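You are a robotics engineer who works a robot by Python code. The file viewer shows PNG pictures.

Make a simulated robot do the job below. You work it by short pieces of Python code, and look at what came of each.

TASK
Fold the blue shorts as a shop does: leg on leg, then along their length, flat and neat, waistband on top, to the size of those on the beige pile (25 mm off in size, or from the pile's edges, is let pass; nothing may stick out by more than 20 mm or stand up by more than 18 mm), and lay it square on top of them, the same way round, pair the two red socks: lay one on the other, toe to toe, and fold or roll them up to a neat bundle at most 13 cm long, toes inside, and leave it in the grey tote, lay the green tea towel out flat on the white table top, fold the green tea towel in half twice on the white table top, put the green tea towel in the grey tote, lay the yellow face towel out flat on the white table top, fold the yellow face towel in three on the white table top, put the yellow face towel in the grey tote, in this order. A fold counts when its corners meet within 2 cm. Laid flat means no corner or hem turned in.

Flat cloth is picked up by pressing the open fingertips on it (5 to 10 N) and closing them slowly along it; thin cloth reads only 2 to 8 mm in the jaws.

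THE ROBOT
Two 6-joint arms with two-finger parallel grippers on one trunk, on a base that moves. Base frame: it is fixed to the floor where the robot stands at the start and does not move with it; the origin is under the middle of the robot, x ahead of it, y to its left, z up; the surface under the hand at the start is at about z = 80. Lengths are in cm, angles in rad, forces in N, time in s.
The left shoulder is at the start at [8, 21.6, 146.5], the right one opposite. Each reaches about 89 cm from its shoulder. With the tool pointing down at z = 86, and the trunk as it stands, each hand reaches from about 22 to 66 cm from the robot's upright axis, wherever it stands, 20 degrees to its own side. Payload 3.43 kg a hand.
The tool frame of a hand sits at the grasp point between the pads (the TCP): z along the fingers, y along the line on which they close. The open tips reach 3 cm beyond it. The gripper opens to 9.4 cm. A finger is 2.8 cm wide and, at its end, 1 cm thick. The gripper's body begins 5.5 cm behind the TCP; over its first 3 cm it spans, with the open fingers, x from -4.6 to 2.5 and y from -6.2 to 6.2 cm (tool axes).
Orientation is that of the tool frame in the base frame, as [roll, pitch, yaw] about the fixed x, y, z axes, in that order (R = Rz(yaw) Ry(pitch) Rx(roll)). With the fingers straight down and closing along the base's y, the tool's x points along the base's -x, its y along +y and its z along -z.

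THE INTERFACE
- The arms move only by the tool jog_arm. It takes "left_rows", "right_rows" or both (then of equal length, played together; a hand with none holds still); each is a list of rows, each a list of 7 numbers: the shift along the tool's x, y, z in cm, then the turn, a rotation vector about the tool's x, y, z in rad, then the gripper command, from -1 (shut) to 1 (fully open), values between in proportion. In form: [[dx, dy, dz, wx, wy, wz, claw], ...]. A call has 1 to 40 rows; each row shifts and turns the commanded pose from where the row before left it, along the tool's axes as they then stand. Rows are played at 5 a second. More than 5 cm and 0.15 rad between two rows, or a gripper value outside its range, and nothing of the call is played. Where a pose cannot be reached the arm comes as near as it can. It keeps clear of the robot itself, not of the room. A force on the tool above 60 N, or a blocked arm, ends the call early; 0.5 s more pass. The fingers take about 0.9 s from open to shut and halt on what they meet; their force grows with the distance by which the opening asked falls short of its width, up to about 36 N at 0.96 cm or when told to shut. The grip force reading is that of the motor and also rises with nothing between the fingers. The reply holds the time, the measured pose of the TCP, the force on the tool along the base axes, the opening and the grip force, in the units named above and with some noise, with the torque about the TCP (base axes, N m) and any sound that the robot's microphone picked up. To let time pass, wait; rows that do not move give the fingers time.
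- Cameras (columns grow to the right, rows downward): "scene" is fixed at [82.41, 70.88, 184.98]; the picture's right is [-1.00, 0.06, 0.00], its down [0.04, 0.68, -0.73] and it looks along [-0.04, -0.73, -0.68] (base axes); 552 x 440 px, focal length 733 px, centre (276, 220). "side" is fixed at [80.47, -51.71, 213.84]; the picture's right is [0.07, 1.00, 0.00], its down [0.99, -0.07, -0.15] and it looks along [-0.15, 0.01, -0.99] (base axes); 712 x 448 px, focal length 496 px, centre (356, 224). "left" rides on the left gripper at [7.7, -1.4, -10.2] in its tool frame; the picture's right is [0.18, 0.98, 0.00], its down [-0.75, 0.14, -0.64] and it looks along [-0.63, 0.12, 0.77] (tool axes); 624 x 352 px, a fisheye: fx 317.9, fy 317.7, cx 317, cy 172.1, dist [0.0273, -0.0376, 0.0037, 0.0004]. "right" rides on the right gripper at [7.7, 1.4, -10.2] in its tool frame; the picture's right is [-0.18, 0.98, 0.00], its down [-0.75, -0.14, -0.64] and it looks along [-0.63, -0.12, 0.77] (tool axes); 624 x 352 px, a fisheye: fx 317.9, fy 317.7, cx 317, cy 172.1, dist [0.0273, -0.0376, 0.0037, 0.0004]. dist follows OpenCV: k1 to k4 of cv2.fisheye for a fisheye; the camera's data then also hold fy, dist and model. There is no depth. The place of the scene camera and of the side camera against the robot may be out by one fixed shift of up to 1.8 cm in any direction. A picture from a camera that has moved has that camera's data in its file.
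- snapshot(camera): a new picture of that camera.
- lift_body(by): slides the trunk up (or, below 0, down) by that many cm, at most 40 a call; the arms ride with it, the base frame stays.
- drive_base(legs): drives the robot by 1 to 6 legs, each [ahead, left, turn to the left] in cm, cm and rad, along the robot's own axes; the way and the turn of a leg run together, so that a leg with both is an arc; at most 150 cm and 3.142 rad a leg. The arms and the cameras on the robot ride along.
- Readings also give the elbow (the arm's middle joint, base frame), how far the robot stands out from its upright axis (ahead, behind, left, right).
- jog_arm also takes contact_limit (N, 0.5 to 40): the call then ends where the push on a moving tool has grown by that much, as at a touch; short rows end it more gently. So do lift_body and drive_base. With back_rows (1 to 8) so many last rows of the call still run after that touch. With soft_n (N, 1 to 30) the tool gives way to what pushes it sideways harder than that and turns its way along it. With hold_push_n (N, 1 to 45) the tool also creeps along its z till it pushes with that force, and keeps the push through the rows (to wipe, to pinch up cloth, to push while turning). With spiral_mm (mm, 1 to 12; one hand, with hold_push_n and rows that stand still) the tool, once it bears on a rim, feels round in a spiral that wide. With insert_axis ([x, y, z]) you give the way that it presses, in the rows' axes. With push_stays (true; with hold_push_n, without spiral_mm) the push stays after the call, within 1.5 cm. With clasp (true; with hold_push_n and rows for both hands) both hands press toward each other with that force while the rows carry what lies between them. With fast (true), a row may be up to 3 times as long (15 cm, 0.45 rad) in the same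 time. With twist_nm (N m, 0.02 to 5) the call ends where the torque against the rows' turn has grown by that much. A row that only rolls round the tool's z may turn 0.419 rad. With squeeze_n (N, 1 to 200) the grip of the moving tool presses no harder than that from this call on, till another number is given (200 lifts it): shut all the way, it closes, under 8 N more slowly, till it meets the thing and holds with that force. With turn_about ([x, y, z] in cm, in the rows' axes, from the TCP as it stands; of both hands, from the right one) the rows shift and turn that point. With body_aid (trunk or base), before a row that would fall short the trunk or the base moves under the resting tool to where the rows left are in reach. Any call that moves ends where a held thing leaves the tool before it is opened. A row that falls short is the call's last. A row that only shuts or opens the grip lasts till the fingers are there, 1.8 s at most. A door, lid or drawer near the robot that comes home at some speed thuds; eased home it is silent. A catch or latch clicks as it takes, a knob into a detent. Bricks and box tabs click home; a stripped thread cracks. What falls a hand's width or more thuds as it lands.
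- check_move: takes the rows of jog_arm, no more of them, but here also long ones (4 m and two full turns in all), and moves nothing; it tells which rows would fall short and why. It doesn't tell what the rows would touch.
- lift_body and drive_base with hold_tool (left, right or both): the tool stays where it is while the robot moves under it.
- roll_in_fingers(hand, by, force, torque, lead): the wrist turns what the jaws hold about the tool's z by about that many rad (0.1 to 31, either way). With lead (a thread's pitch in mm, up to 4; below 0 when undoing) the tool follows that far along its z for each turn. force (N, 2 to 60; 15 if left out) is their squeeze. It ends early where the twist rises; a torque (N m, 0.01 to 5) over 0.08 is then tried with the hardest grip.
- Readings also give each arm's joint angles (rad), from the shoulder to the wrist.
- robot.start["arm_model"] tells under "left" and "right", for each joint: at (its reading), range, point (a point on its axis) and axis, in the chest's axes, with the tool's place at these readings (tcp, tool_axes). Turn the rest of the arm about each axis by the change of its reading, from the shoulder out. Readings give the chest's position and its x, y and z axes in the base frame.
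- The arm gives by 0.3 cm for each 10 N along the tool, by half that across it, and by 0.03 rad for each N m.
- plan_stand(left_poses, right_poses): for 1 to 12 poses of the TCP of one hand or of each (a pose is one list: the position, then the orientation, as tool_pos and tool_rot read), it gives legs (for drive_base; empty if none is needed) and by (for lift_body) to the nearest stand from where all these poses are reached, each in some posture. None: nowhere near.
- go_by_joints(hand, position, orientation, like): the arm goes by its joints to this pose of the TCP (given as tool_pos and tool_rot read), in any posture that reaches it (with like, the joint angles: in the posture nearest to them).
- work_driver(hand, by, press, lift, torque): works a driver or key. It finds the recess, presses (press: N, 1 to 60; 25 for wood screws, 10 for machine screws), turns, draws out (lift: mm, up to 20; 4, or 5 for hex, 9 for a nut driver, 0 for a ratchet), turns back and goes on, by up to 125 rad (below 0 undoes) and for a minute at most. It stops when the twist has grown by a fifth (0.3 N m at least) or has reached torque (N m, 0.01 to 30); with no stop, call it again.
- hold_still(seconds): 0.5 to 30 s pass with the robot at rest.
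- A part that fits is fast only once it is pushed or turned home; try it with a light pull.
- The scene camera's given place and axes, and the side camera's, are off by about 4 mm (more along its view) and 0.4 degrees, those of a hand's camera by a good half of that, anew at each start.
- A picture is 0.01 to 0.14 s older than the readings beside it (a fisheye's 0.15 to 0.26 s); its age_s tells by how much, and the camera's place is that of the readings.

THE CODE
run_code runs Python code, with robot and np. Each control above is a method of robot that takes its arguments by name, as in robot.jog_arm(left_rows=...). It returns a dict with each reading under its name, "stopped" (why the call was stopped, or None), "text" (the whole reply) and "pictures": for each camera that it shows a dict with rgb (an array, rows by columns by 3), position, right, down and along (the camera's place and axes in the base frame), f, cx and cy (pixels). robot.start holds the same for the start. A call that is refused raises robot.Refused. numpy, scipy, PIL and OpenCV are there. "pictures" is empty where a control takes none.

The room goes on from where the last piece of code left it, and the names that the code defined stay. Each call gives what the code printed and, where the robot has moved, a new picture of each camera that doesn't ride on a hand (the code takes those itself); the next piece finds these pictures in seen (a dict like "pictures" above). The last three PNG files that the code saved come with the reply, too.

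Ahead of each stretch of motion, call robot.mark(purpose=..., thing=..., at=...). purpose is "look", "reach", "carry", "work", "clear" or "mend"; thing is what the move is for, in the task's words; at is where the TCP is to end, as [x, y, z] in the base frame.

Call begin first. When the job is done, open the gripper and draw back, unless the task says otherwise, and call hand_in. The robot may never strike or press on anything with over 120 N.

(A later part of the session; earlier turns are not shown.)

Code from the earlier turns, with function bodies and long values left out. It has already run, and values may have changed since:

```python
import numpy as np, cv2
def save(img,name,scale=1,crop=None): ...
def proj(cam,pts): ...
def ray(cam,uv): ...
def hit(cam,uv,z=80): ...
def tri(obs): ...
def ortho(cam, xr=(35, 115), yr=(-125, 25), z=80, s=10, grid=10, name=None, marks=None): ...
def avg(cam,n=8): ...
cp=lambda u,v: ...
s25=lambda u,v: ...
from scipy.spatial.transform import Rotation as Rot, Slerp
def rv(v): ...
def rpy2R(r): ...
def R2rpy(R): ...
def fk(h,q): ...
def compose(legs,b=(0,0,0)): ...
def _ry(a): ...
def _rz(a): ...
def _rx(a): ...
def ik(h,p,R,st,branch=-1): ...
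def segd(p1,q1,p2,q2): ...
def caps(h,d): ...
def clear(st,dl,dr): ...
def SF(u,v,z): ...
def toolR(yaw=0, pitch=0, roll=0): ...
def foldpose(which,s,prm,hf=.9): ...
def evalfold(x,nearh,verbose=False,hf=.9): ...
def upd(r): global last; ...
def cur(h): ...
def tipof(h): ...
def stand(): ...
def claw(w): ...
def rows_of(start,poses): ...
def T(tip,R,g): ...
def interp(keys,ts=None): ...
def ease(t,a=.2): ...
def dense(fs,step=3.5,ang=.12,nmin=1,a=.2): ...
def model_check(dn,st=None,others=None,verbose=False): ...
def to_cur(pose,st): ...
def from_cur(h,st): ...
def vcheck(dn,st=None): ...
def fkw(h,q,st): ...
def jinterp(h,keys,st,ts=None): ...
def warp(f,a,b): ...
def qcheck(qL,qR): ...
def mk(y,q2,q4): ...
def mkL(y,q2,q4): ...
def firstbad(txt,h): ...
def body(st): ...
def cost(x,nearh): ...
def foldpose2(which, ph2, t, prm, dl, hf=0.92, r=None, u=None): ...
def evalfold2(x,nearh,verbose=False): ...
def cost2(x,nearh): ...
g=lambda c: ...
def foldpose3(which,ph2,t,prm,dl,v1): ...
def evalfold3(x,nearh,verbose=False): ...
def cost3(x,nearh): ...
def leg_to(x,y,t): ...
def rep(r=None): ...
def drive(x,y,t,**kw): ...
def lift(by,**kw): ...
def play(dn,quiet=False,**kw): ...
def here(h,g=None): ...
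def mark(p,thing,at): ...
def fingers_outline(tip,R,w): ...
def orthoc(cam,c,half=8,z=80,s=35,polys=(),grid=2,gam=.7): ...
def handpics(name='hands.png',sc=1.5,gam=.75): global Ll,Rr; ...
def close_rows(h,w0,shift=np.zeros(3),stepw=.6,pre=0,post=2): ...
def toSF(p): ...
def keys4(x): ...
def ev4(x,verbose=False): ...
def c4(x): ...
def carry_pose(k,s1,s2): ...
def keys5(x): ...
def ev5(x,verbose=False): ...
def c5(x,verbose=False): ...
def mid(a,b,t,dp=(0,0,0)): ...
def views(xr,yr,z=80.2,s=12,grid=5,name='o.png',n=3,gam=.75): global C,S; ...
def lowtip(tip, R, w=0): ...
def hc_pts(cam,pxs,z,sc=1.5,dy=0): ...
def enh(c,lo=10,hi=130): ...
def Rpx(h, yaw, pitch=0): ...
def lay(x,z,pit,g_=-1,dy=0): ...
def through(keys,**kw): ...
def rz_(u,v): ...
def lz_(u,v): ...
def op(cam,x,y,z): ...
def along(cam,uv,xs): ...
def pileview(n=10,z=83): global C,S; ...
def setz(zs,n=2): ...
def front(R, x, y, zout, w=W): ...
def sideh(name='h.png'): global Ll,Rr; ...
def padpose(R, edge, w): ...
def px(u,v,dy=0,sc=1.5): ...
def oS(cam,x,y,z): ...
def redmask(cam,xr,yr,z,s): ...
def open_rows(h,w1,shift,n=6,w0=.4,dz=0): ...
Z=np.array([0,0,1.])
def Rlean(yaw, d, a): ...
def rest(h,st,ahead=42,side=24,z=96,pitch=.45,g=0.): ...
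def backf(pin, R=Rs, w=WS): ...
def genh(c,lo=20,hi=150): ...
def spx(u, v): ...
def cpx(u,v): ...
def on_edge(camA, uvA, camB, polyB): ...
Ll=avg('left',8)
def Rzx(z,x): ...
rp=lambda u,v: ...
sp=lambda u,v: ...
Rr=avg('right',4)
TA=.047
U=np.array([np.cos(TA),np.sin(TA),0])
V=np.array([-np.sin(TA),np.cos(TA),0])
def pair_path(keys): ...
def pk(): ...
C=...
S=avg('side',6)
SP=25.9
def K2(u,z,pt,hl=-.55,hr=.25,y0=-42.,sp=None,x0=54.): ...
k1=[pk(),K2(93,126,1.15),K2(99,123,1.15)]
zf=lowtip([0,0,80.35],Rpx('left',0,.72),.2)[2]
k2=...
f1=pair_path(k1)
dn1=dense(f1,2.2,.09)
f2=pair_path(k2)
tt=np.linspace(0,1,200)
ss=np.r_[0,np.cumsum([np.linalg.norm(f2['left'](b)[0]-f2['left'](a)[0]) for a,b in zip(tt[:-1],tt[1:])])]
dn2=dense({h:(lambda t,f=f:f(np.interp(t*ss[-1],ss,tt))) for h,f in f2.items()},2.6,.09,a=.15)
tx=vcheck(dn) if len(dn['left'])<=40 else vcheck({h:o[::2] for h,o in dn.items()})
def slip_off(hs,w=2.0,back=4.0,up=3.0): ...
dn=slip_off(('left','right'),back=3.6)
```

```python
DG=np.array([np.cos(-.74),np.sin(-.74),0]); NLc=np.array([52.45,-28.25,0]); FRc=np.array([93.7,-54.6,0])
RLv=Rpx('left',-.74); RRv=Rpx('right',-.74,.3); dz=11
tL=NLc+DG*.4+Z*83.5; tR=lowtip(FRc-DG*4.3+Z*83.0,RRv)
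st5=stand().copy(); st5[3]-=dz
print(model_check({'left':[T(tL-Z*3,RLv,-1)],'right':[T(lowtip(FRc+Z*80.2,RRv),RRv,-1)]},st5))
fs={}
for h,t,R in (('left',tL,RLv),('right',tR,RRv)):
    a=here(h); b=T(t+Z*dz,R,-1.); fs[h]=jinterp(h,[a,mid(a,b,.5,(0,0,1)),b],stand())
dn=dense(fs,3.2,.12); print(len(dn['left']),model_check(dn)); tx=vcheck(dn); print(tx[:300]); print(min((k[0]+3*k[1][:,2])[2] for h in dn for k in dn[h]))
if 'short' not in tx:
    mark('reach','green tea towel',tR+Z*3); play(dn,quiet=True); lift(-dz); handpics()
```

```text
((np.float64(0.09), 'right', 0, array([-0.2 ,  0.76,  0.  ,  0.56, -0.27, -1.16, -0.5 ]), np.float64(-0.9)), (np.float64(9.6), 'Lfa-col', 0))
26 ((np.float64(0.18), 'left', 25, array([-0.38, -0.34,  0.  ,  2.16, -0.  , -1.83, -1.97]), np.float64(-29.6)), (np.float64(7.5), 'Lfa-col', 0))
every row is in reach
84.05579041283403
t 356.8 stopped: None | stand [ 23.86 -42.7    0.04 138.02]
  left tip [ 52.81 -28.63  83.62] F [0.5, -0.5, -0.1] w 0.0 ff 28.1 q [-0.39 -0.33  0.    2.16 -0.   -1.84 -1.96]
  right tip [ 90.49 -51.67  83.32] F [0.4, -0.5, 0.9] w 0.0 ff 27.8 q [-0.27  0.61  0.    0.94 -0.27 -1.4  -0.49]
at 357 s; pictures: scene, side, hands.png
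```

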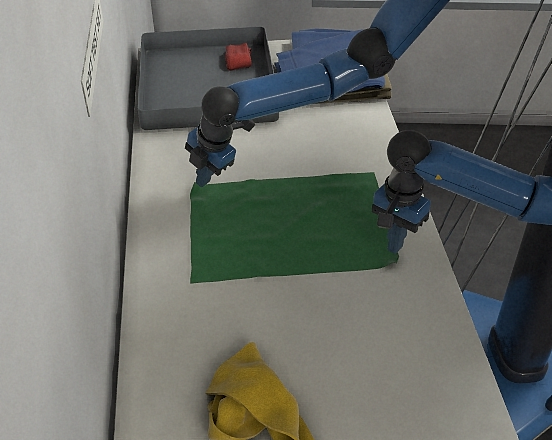

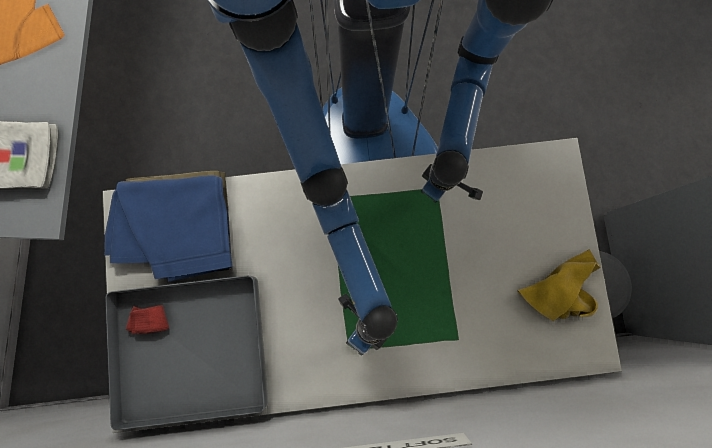

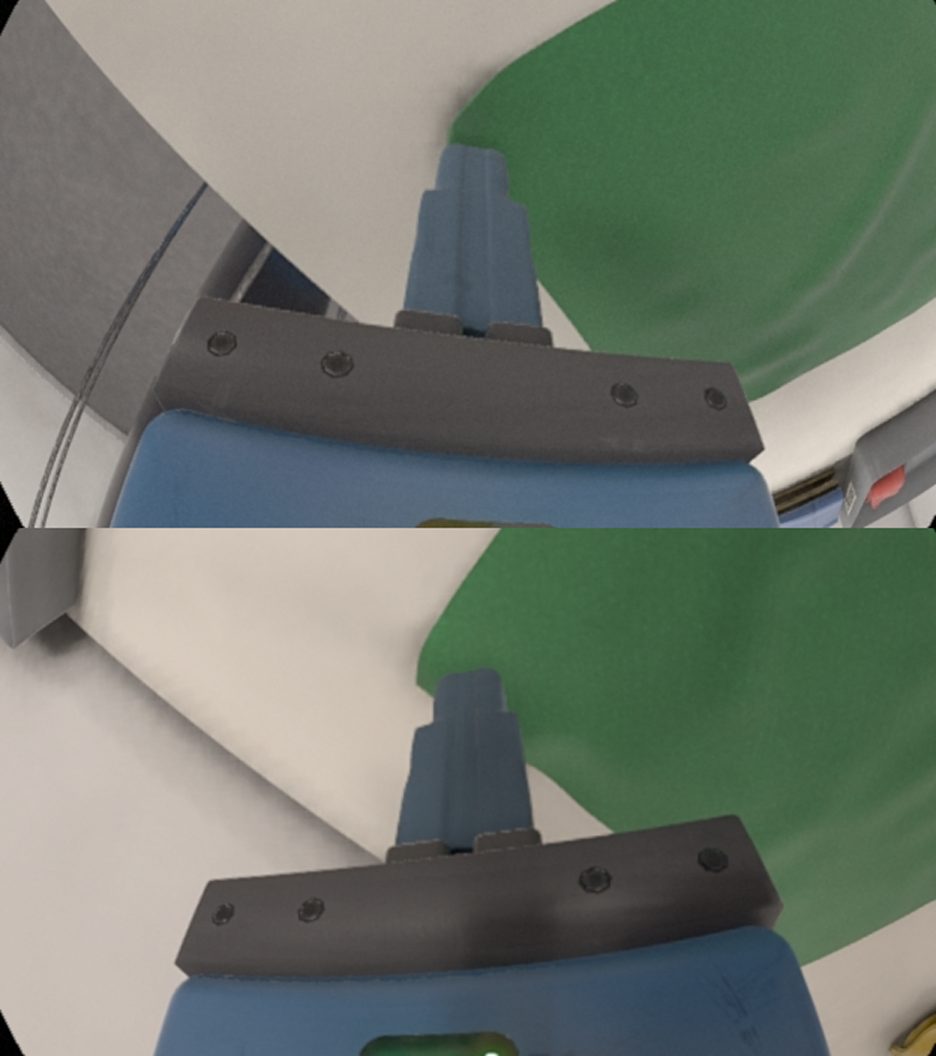

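```python
fL=interp([here('left'),T(NLc+DG*.2+Z*81.7,RLv,-1.),T(NLc+DG*.9+Z*80.85,RLv,-1.),T(NLc+DG*1.5+Z*80.35,RLv,-1.),T(NLc+DG*.8+Z*80.25,RLv,-1.),T(NLc+DG*.1+Z*80.25,RLv,-1.)],[0,.2,.4,.6,.8,1])
fR=interp([here('right'),T(lowtip(FRc-DG*4.2+Z*80.9,RRv),RRv,-1.),T(lowtip(FRc-DG*3.3+Z*80.4,RRv),RRv,-1.),T(lowtip(FRc-DG*2+Z*80.35,RRv),RRv,-1.),T(lowtip(FRc-DG*.7+Z*80.3,RRv),RRv,-1.)],[0,.3,.5,.75,1])
dn=dense({'left':fL,'right':fR},.9,.1); mark('work','green tea towel',dn['right'][-1][0]); play(dn,quiet=True)
r=play({h:[here(h)]*9 for h in ('left','right')},hold_push_n=6)
handpics('h0.png')
mark('clear','green tea towel',cur('right')[0]+Z*4)
play({h:[(cur(h)[0]+Z*z,cur(h)[1],-1.) for z in (.8,2.4,4,5)] for h in ('left','right')},quiet=True)
handpics(); views((44,104),(-66,-16),80.1,14,5,n=6)
```

```text
t 361.5 stopped: None | stand [ 23.76 -42.69   0.04 138.02]
  left tip [ 52.49 -28.31  80.15] F [1.5, 0.9, 8.4] w 0.0 ff 28.4 q [-0.38 -0.36  0.    2.07 -0.   -1.71 -1.97]
  right tip [ 93.21 -54.13  80.46] F [-1.5, 1.2, 5.1] w 0.0 ff 28.0 q [-0.22  0.74  0.    0.6  -0.27 -1.18 -0.49]
  >> left_mean force [2.12, 0.31, 5.56]
  >> right_mean force [-1.76, 0.99, 4.79]
  >> left joints allow a turn about the tool's z of [0.873, -4.887]
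  >> right joints allow a turn about the tool's z of [3.491, -2.443]
  err {'left': array([ 0.02, -0.01, -0.04]), 'right': array([ 0.08, -0.01, -0.02])}
at 363 s; pictures: scene, side, h0.png, hands.png, o.png
```

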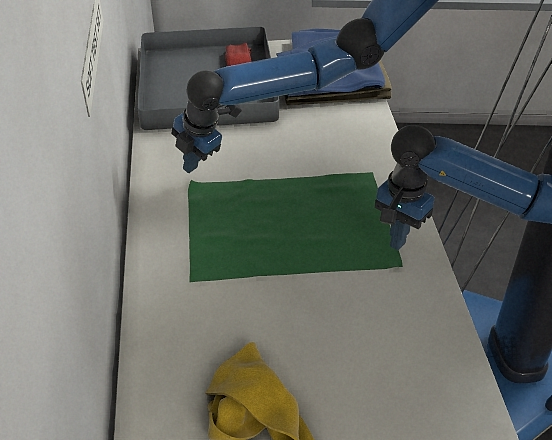

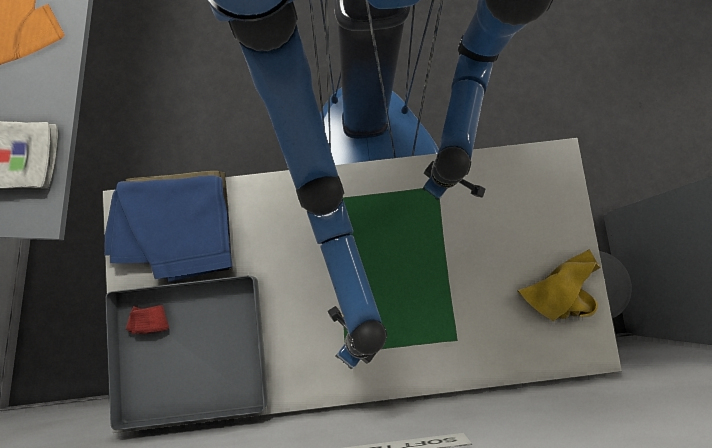

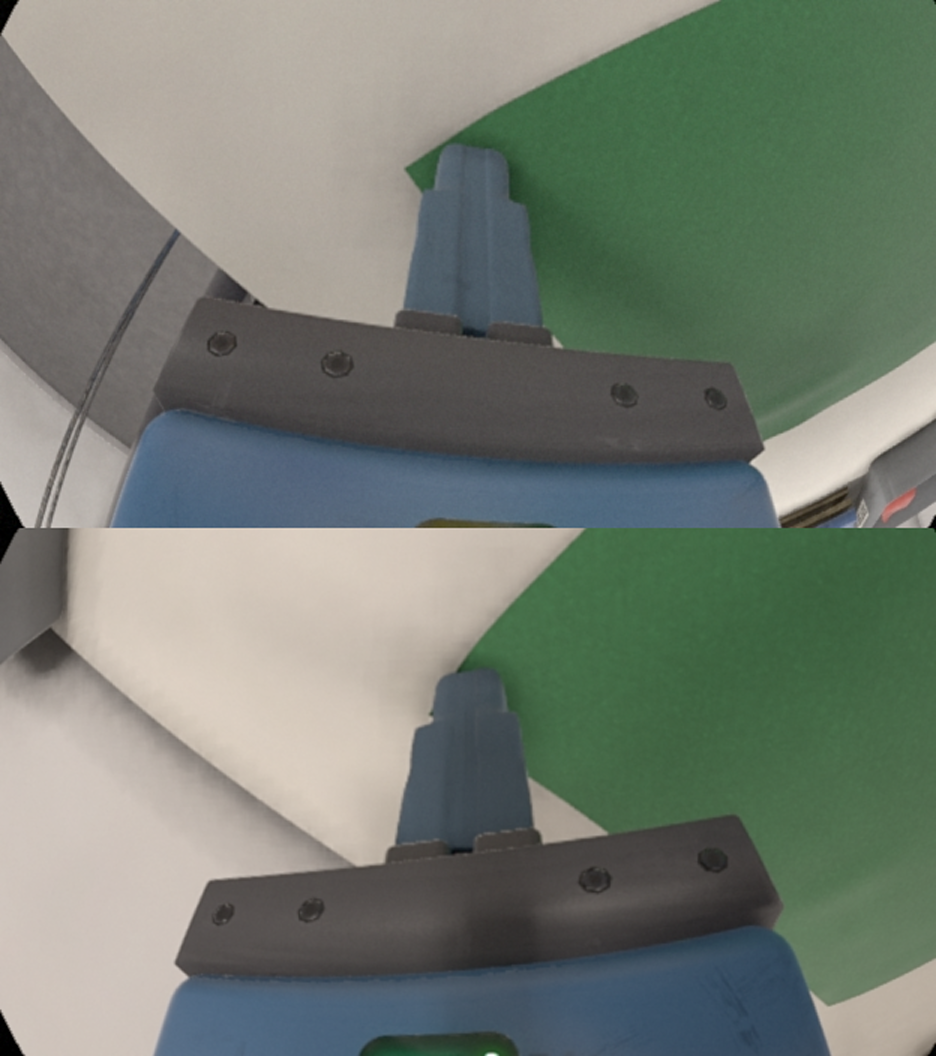

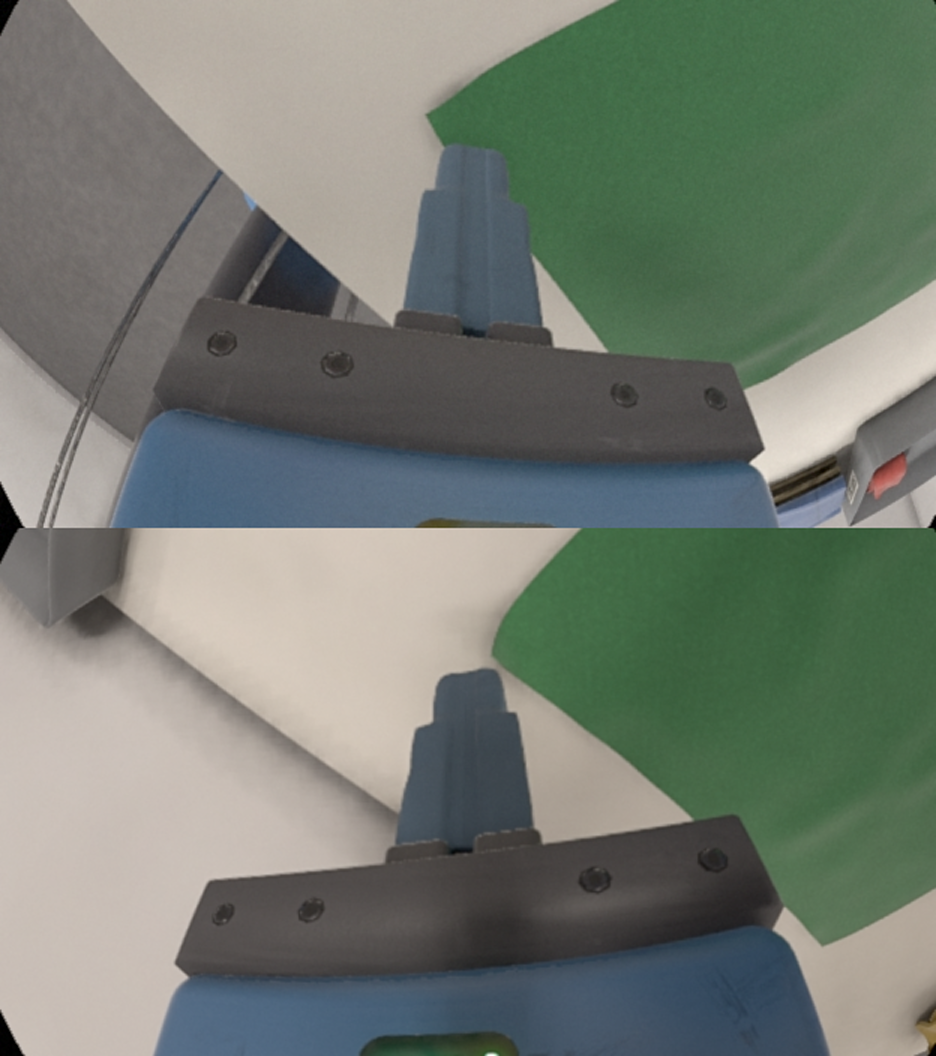

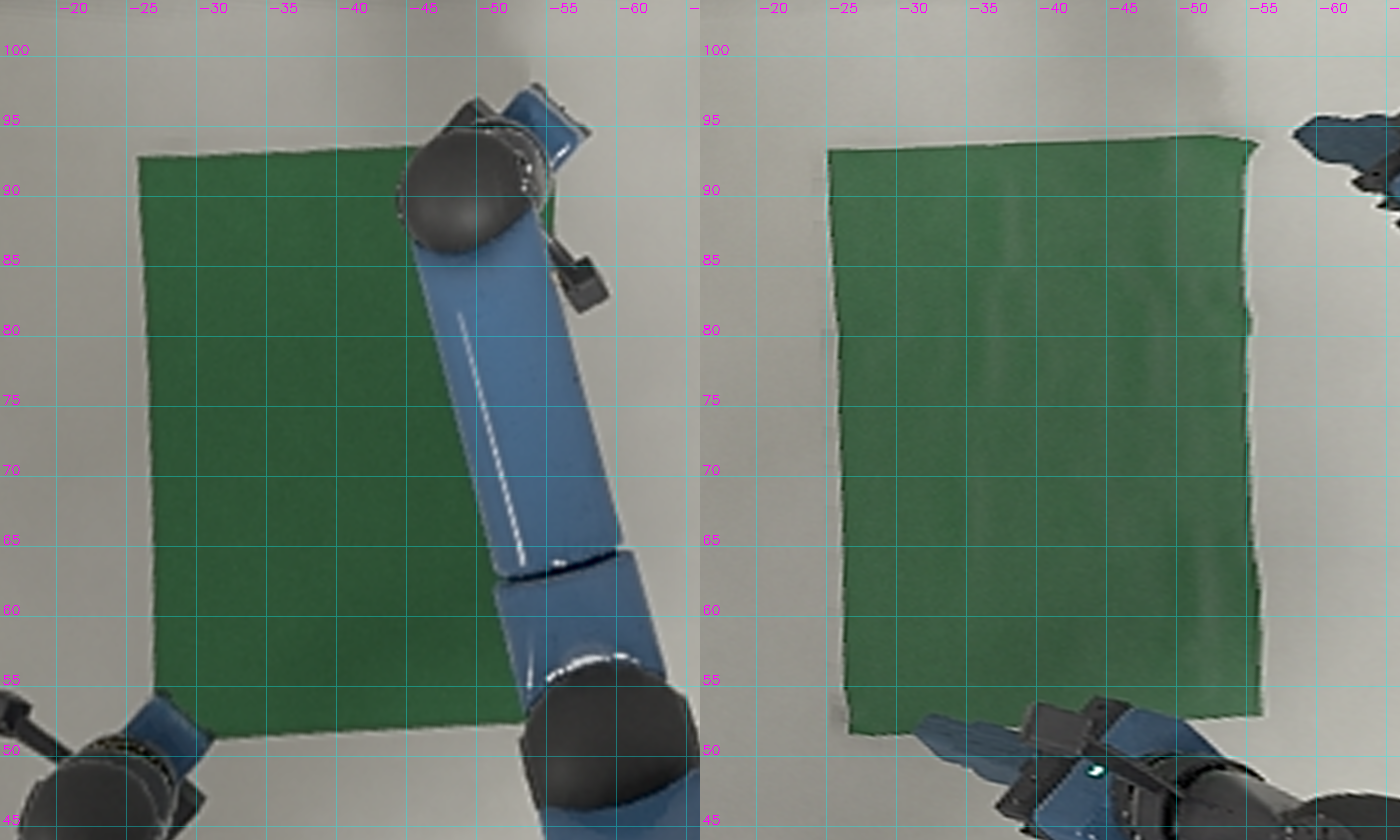

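```python
GL=np.array([72.1,-28.4,0]); GRr=np.array([73.25,-54.05,0]); RLp=Rpx('left',TA); RRp=Rpx('right',TA)
fs={h:interp([here(h),mid(here(h),T(p+Z*85,R,claw(4.2)),.5,(0,0,1.5)),T(p+Z*85,R,claw(4.2))]) for h,p,R in (('left',GL,RLp),('right',GRr,RRp))}
dn=dense(fs,3,.12); print(len(dn['left']),model_check(dn)); mark('reach','green tea towel',GRr+Z*83.2); play(dn)
handpics(); views((44,104),(-66,-16),80.1,14,5,n=6)
```

```text
9 ((np.float64(0.06), 'left', 3, array([-0.29, -0.1 ,  0.  ,  2.05, -0.  , -1.95, -1.73]), np.float64(-26.6)), (np.float64(9.4), 'Lfa-col', 2))
t 365.5 stopped: None | stand [ 23.9  -42.71   0.04 138.02]
  left tip [ 72.08 -28.44  84.92] F [-2.1, -1.4, -0.3] w 4.29 ff 0.0 q [-0.22  0.19  0.    1.67  0.   -1.86 -1.34]
  right tip [ 73.33 -54.1   84.96] F [-0.6, 0.9, 0.3] w 4.29 ff 0.0 q [-0.2   0.18  0.    1.67  0.   -1.86 -1.39]
  >> left joints allow a turn about the tool's z of [1.571, -4.363]
  >> right joints allow a turn about the tool's z of [4.363, -1.571]
  err {'left': array([ 0.  , -0.03, -0.08]), 'right': array([ 0.09, -0.06, -0.04])}
at 365 s; pictures: scene, side, hands.png, o.png
```

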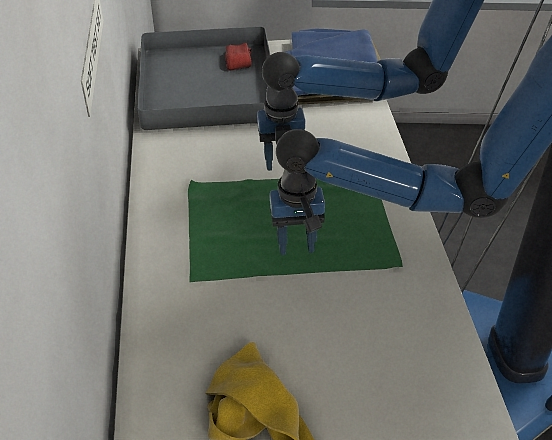

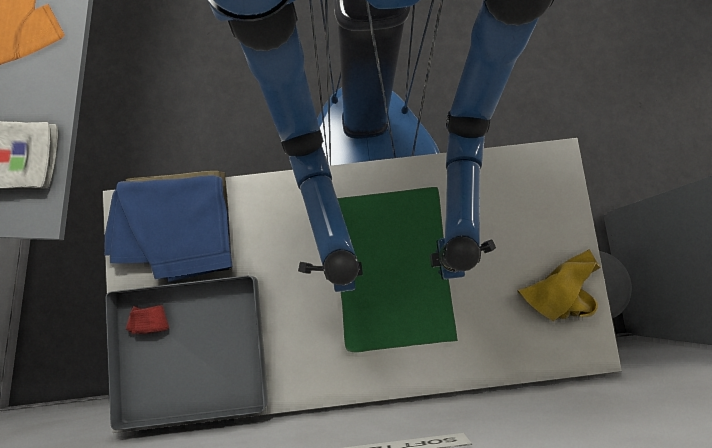

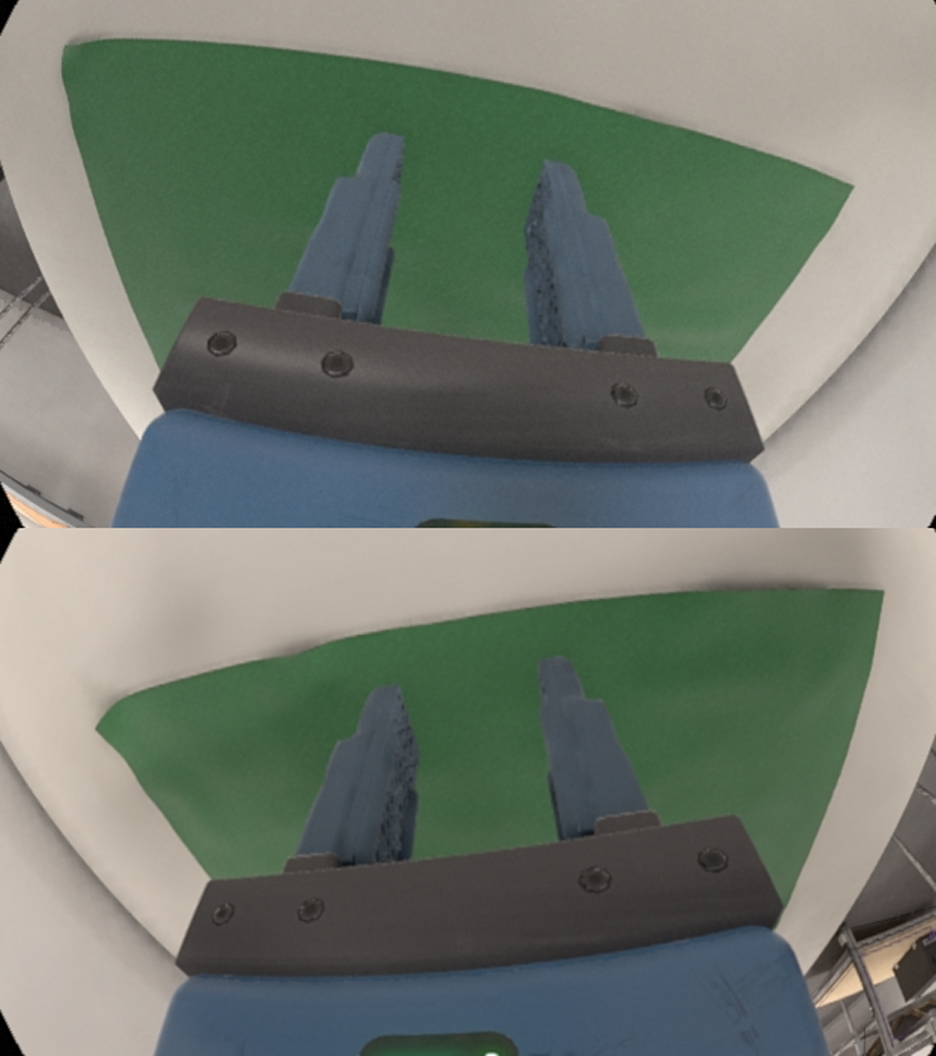

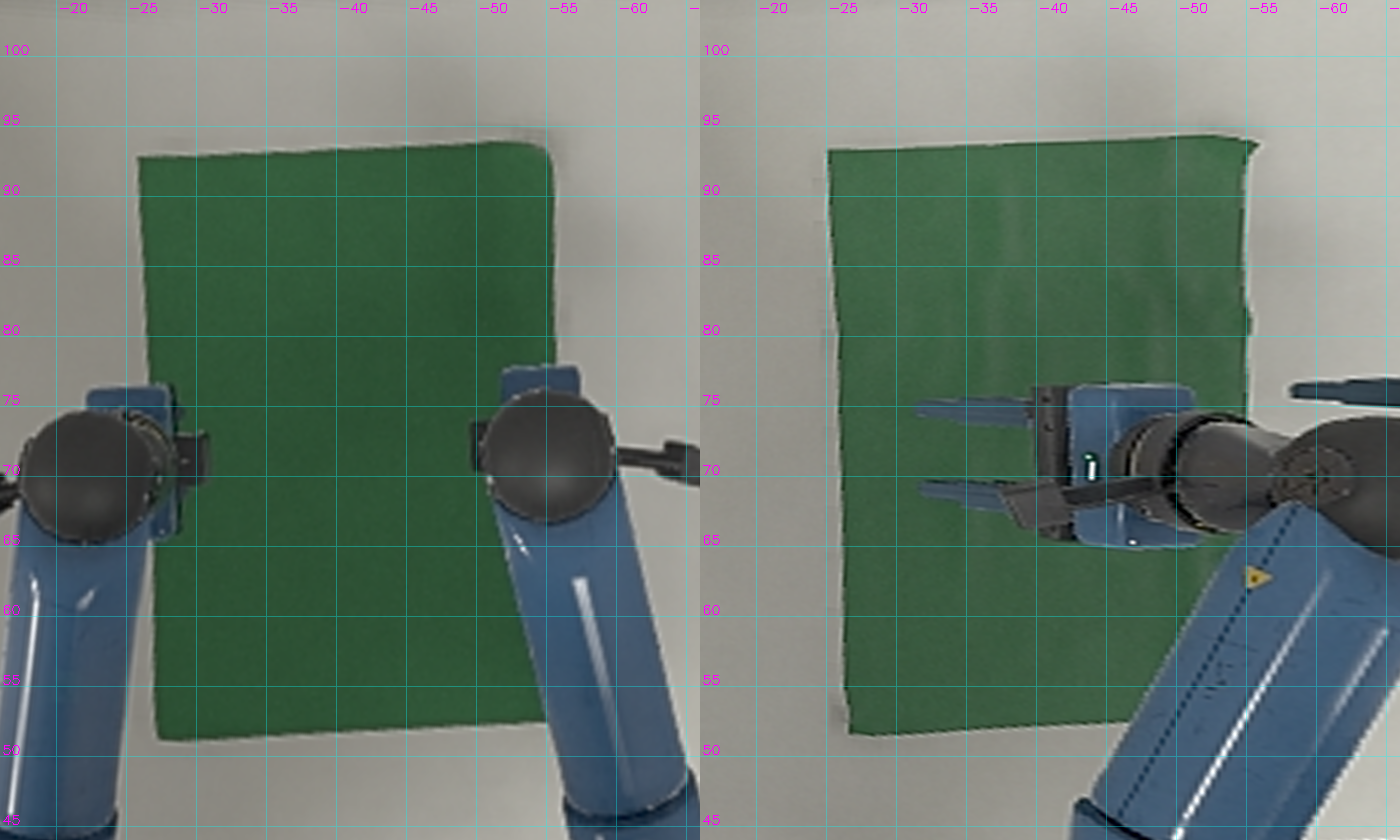

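```python
a=hc_pts(Ll,[(65,46),(854,187),(470,73)],80.1); b=hc_pts(Rr,[(884,591),(96,728),(470,617)],80.1,dy=528); print(a,b)
print('left mid',(a[0]+a[1])/2,'right mid',(b[0]+b[1])/2, 'FR',tri([(Rr,px(96,728,528)),(C,oS(C,93.7,-55.9,80.1)),(S,oS(S,93.5,-55.0,80.1))]))
```

```text
[array([ 51.3 , -27.12,  80.1 ]), array([ 92.52, -25.85,  80.1 ]), array([ 71.29, -26.49,  80.1 ])] [array([ 53.  , -56.43,  80.1 ]), array([ 94.88, -53.98,  80.1 ]), array([ 73.4 , -55.49,  80.1 ])]
left mid [ 71.91  -26.485  80.1  ] right mid [ 73.94  -55.205  80.1  ] FR (array([ 93.47204285, -54.70142619,  81.19508865]), [np.float64(0.22366955595508564), np.float64(0.1299477108814982), np.float64(0.27925846857608316)])
at 365 s; pictures: none, as the robot has not moved
```

```python
GL=np.array([72.05,-28.4,0]); GRr=np.array([73.35,-53.75,0])
fs={h:interp([here(h),T(p+Z*80.9,R,claw(4.2))]) for h,p,R in (('left',GL,RLp),('right',GRr,RRp))}
play(dense(fs,1.6),quiet=True); mark('work','green tea towel',GRr+Z*83.1)
r=play({h:close_rows(h,4.2,np.zeros(3),.5,pre=6) for h in fs},hold_push_n=7); handpics()
def KP(M,z,yaw,pt,sp):
    v=np.array([-np.sin(yaw),np.cos(yaw),0]); m=np.array([M[0],M[1],z])
    return (m+v*sp/2,Rpx('left',yaw,pt),m-v*sp/2,Rpx('right',yaw,pt))
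def even(fs,step,ang=.09,a=.15):
    tt=np.linspace(0,1,200); ds=[max(max(np.linalg.norm(f(b)[0]-f(a_)[0]),step/ang*Rot.from_matrix(f(a_)[1].T@f(b)[1]).magnitude()) for f in fs.values()) for a_,b in zip(tt[:-1],tt[1:])]
    ss=np.r_[0,np.cumsum(ds)]
    return dense({h:(lambda t,f=f:f(np.interp(t*ss[-1],ss,tt))) for h,f in fs.items()},step,ang*1.1,a=a)
M0=(tipof('left')+tipof('right'))/2; SP=np.linalg.norm(tipof('left')-tipof('right')); print(SP)
ME=np.array([69,-46.5,0]); YE=-.67; UE=np.array([np.cos(YE),np.sin(YE),0])
kA=[pk(),KP(M0,85,TA,.05,SP),KP(M0,93,TA,.4,SP),KP(M0,101.3,TA-.05,.72,SP),KP((M0+ME+UE*23)/2,102.3,-.35,.8,SP),KP(ME+UE*23,100.8,YE,.8,SP)]
zf=lowtip([0,0,80.4],Rpx('left',0,.72),.3)[2]
kB=[kA[-1],KP(ME+UE*18.5,97.5,YE,.8,SP),KP(ME+UE*12.3,92,YE,.77,SP),KP(ME+UE*6,86.2,YE,.74,SP),KP(ME,zf,YE,.72,SP)]
dA=even(pair_path(kA),2.4); dB=even(pair_path(kB),2.0); print(len(dA['left']),model_check(dA),len(dB['left']),model_check(dB))
print(vcheck({h:dA[h]+dB[h][1::2] for h in dA})[:300])
```

```text
t 390.4 stopped: None | stand [ 23.69 -42.71   0.04 138.02]
  left tip [ 72.01 -28.45  80.14] F [-0.9, 1.4, 6.8] w 0.26 ff 11.9 q [-0.22  0.17  0.    1.54  0.   -1.7  -1.34]
  right tip [ 73.32 -53.72  80.19] F [-1.1, 0.2, 8.5] w 0.29 ff 6.8 q [-0.21  0.18  0.    1.53 -0.   -1.71 -1.37]
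  >> left_mean force [-1.43, 0.87, 6.7]
  >> right_mean force [0.29, 0.53, 6.77]
  >> left joints allow a turn about the tool's z of [1.571, -4.189]
  >> right joints allow a turn about the tool's z of [4.363, -1.571]
  err {'left': array([-0.08, -0.02, -0.75]), 'right': array([-0.03,  0.04, -0.72])}
25.310368257911698
28 ((np.float64(0.19), 'right', 12, array([-0.37, -0.11,  0.  ,  2.37, -0.32, -1.59, -1.21]), np.float64(-35.7)), (np.float64(9.6), 'Relbow-table', 10)) 18 ((np.float64(0.21), 'right', 17, array([-0.76, -0.32,  0.  ,  1.89, -0.72, -1.51, -0.07]), np.float64(-22.4)), (np.float64(8.7), 'Rfa-col', 17))
every row is in reach
at 390 s; pictures: scene, side, hands.png
```

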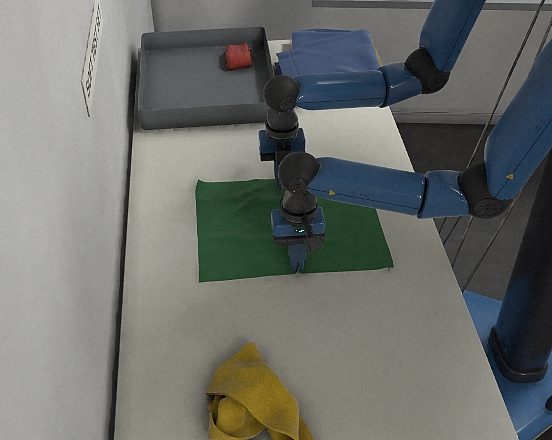

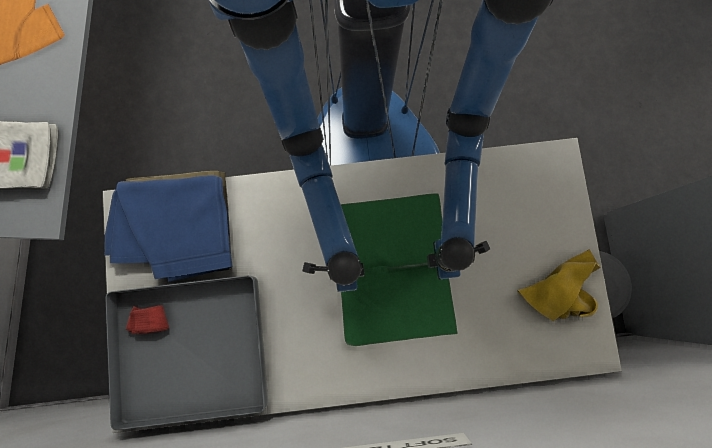

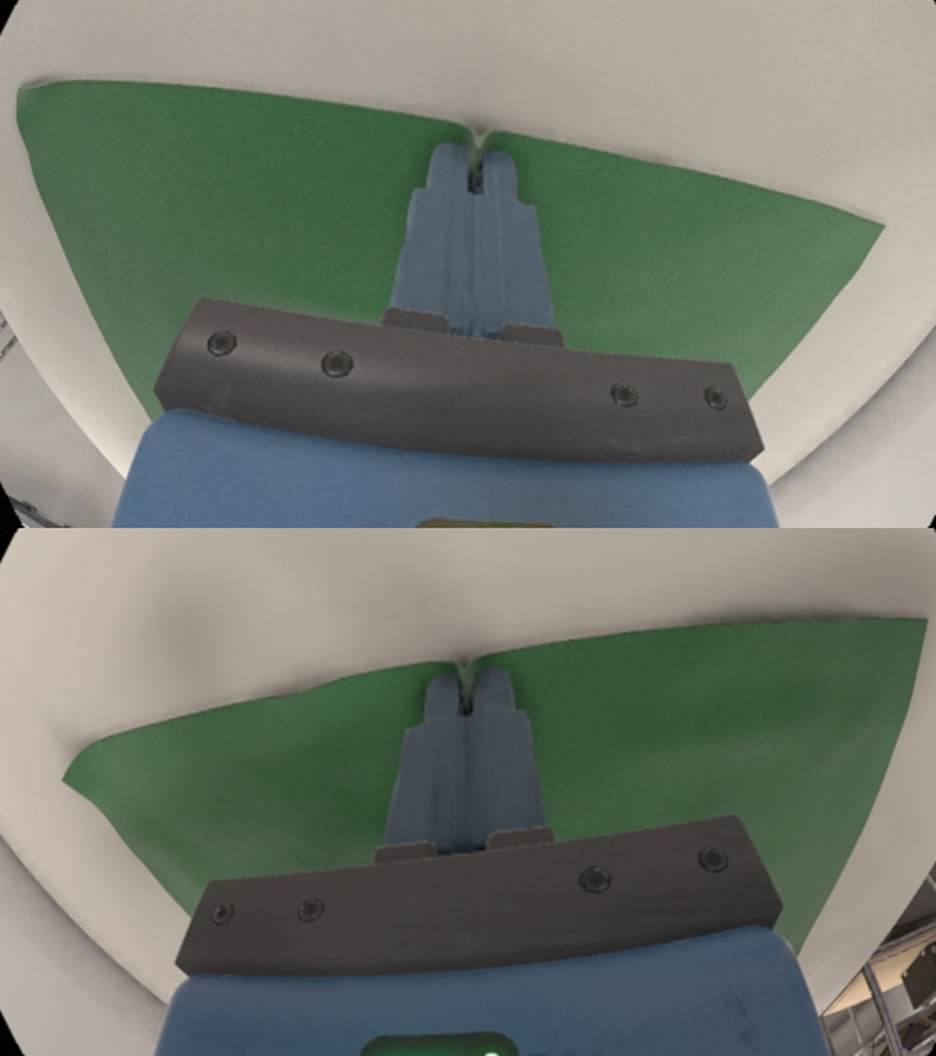

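```python
mark('work','green tea towel',dB['right'][-1][0]); play(dA)
handpics(); C=avg('scene',3); save(g(C),'c.png',2.4)
```

```text
t 396.5 stopped: None | stand [ 23.89 -42.71   0.04 138.02]
  left tip [ 95.09 -50.76 100.25] F [0.6, -0.6, -1.2] w 0.26 ff 12.5 q [-0.41  0.59  0.    1.31  0.24 -1.14 -1.88]
  right tip [ 79.22 -70.79 100.35] F [-1.7, 0.4, 1.8] w 0.29 ff 7.5 q [-0.07  0.04  0.    2.13 -0.53 -1.53 -0.95]
  >> left joints allow a turn about the tool's z of [1.047, -4.887]
  >> right joints allow a turn about the tool's z of [3.84, -1.92]
  err {'left': array([ 0.21,  0.1 , -0.54]), 'right': array([ 0.04, -0.09, -0.46])}
at 397 s; pictures: scene, side, hands.png, c.png
```

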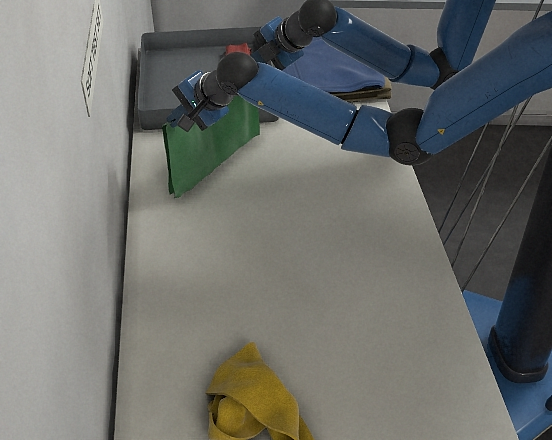

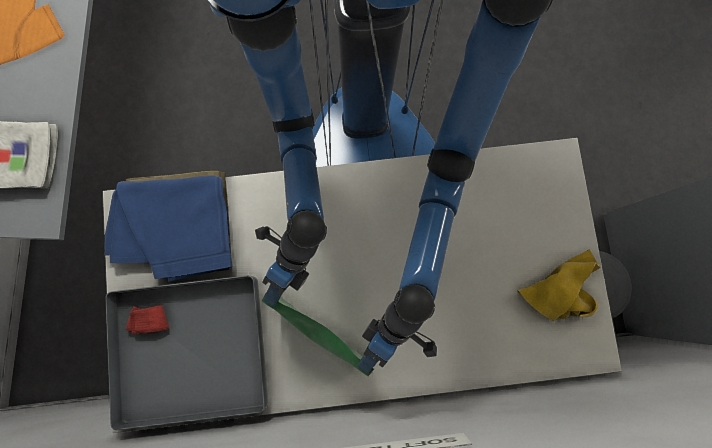

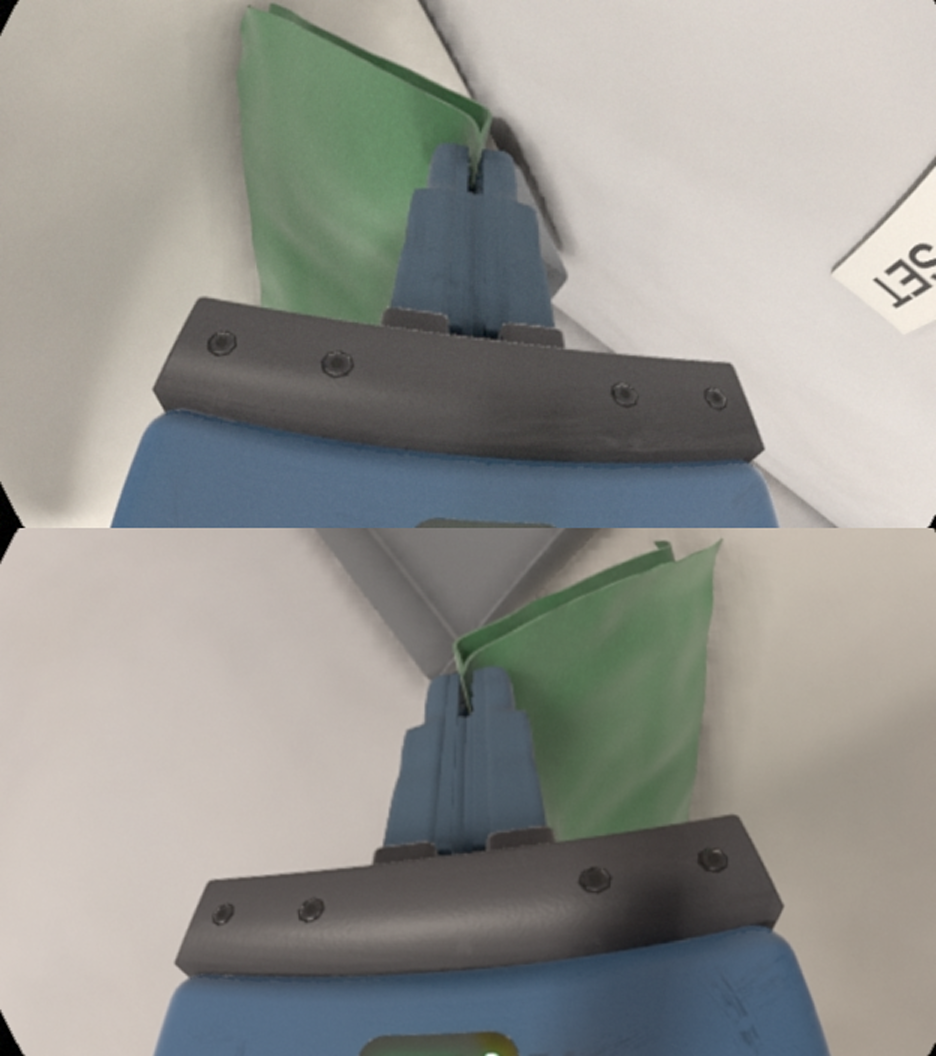

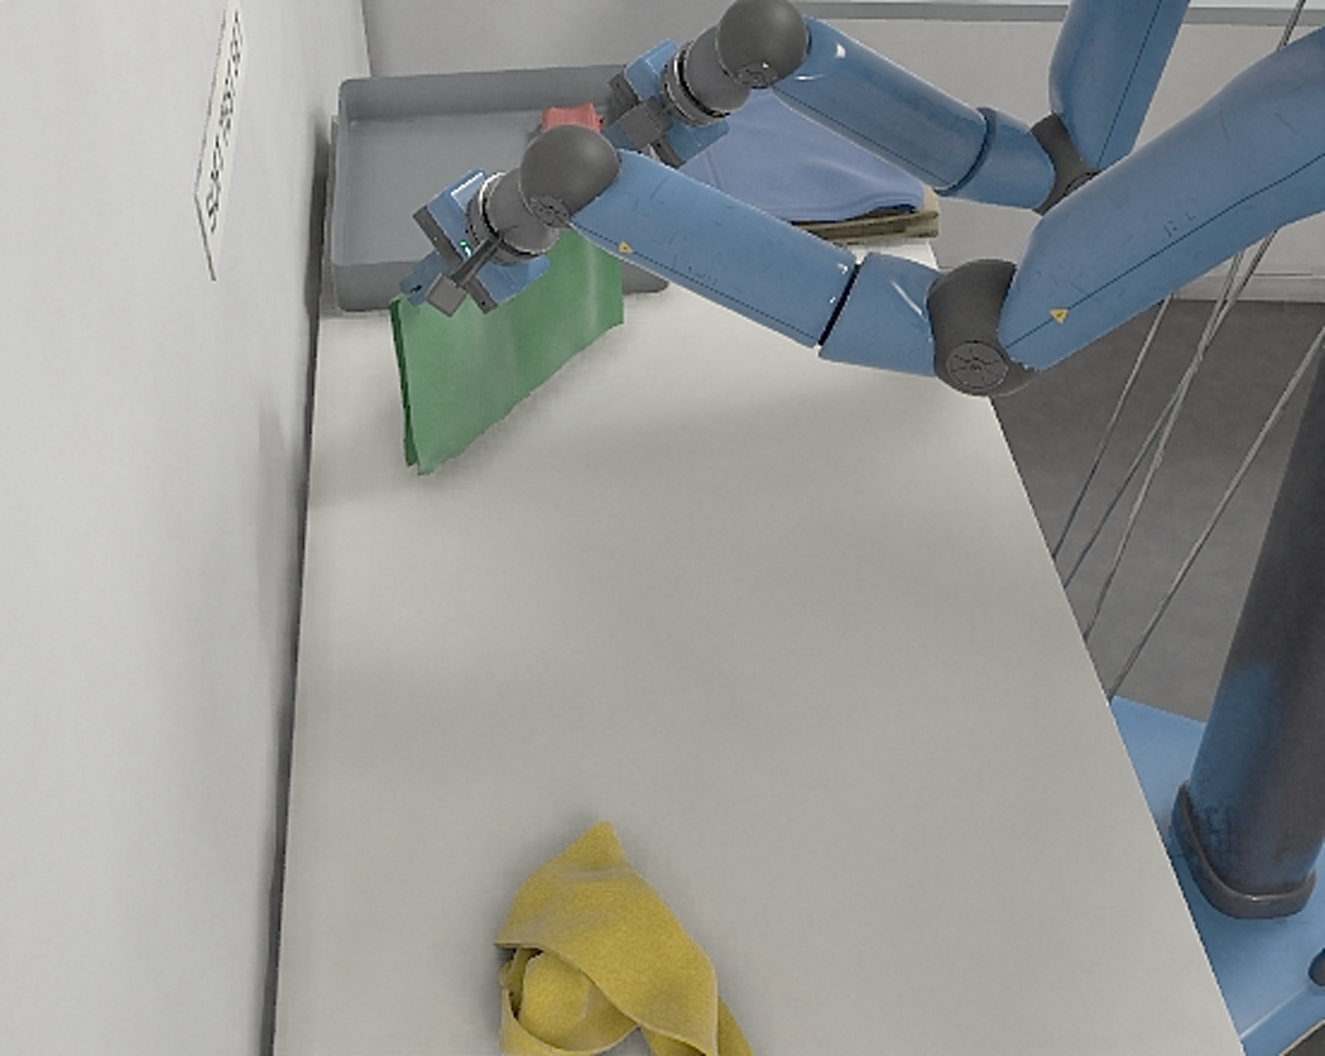

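```python
kB=[pk(),KP(ME+UE*18.5,98.7,YE,.8,SP),KP(ME+UE*14.5,96.6,YE,.8,SP),KP(ME+UE*9.5,92,YE,.77,SP),KP(ME+UE*3.5,86.1,YE,.74,SP),KP(ME-UE*2.3,zf,YE,.72,SP)]
dB=even(pair_path(kB),2.0); print(len(dB['left']),model_check(dB)); tx=vcheck(dB); print(tx[:200])
if 'short' not in tx:
    play(dB); handpics(); views((50,100),(-76,-26),80.2,15,5,n=6)
```

```text
19 ((np.float64(0.1), 'right', 18, array([-0.87, -0.33,  0.  ,  1.9 , -0.72, -1.57,  0.01]), np.float64(-22.5)), (np.float64(7.8), 'Rfa-col', 18))
every row is in reach
t 401.4 stopped: None | stand [ 23.88 -42.71   0.04 138.02]
  left tip [ 75.01 -35.13  80.99] F [2.8, -0.6, 0.4] w 0.26 ff 12.4 q [-0.19 -0.09  0.    1.69  0.4  -0.98 -2.21]
  right tip [ 59.2  -54.98  81.07] F [1.0, -3.1, 2.5] w 0.29 ff 7.5 q [-0.87 -0.33  0.    1.9  -0.72 -1.58  0.01]
  >> left joints allow a turn about the tool's z of [0.698, -5.236]
  >> right joints allow a turn about the tool's z of [2.967, -2.967]
  err {'left': array([-0.06,  0.01, -0.03]), 'right': array([-0.12,  0.01,  0.05])}
at 401 s; pictures: scene, side, hands.png, o.png
```

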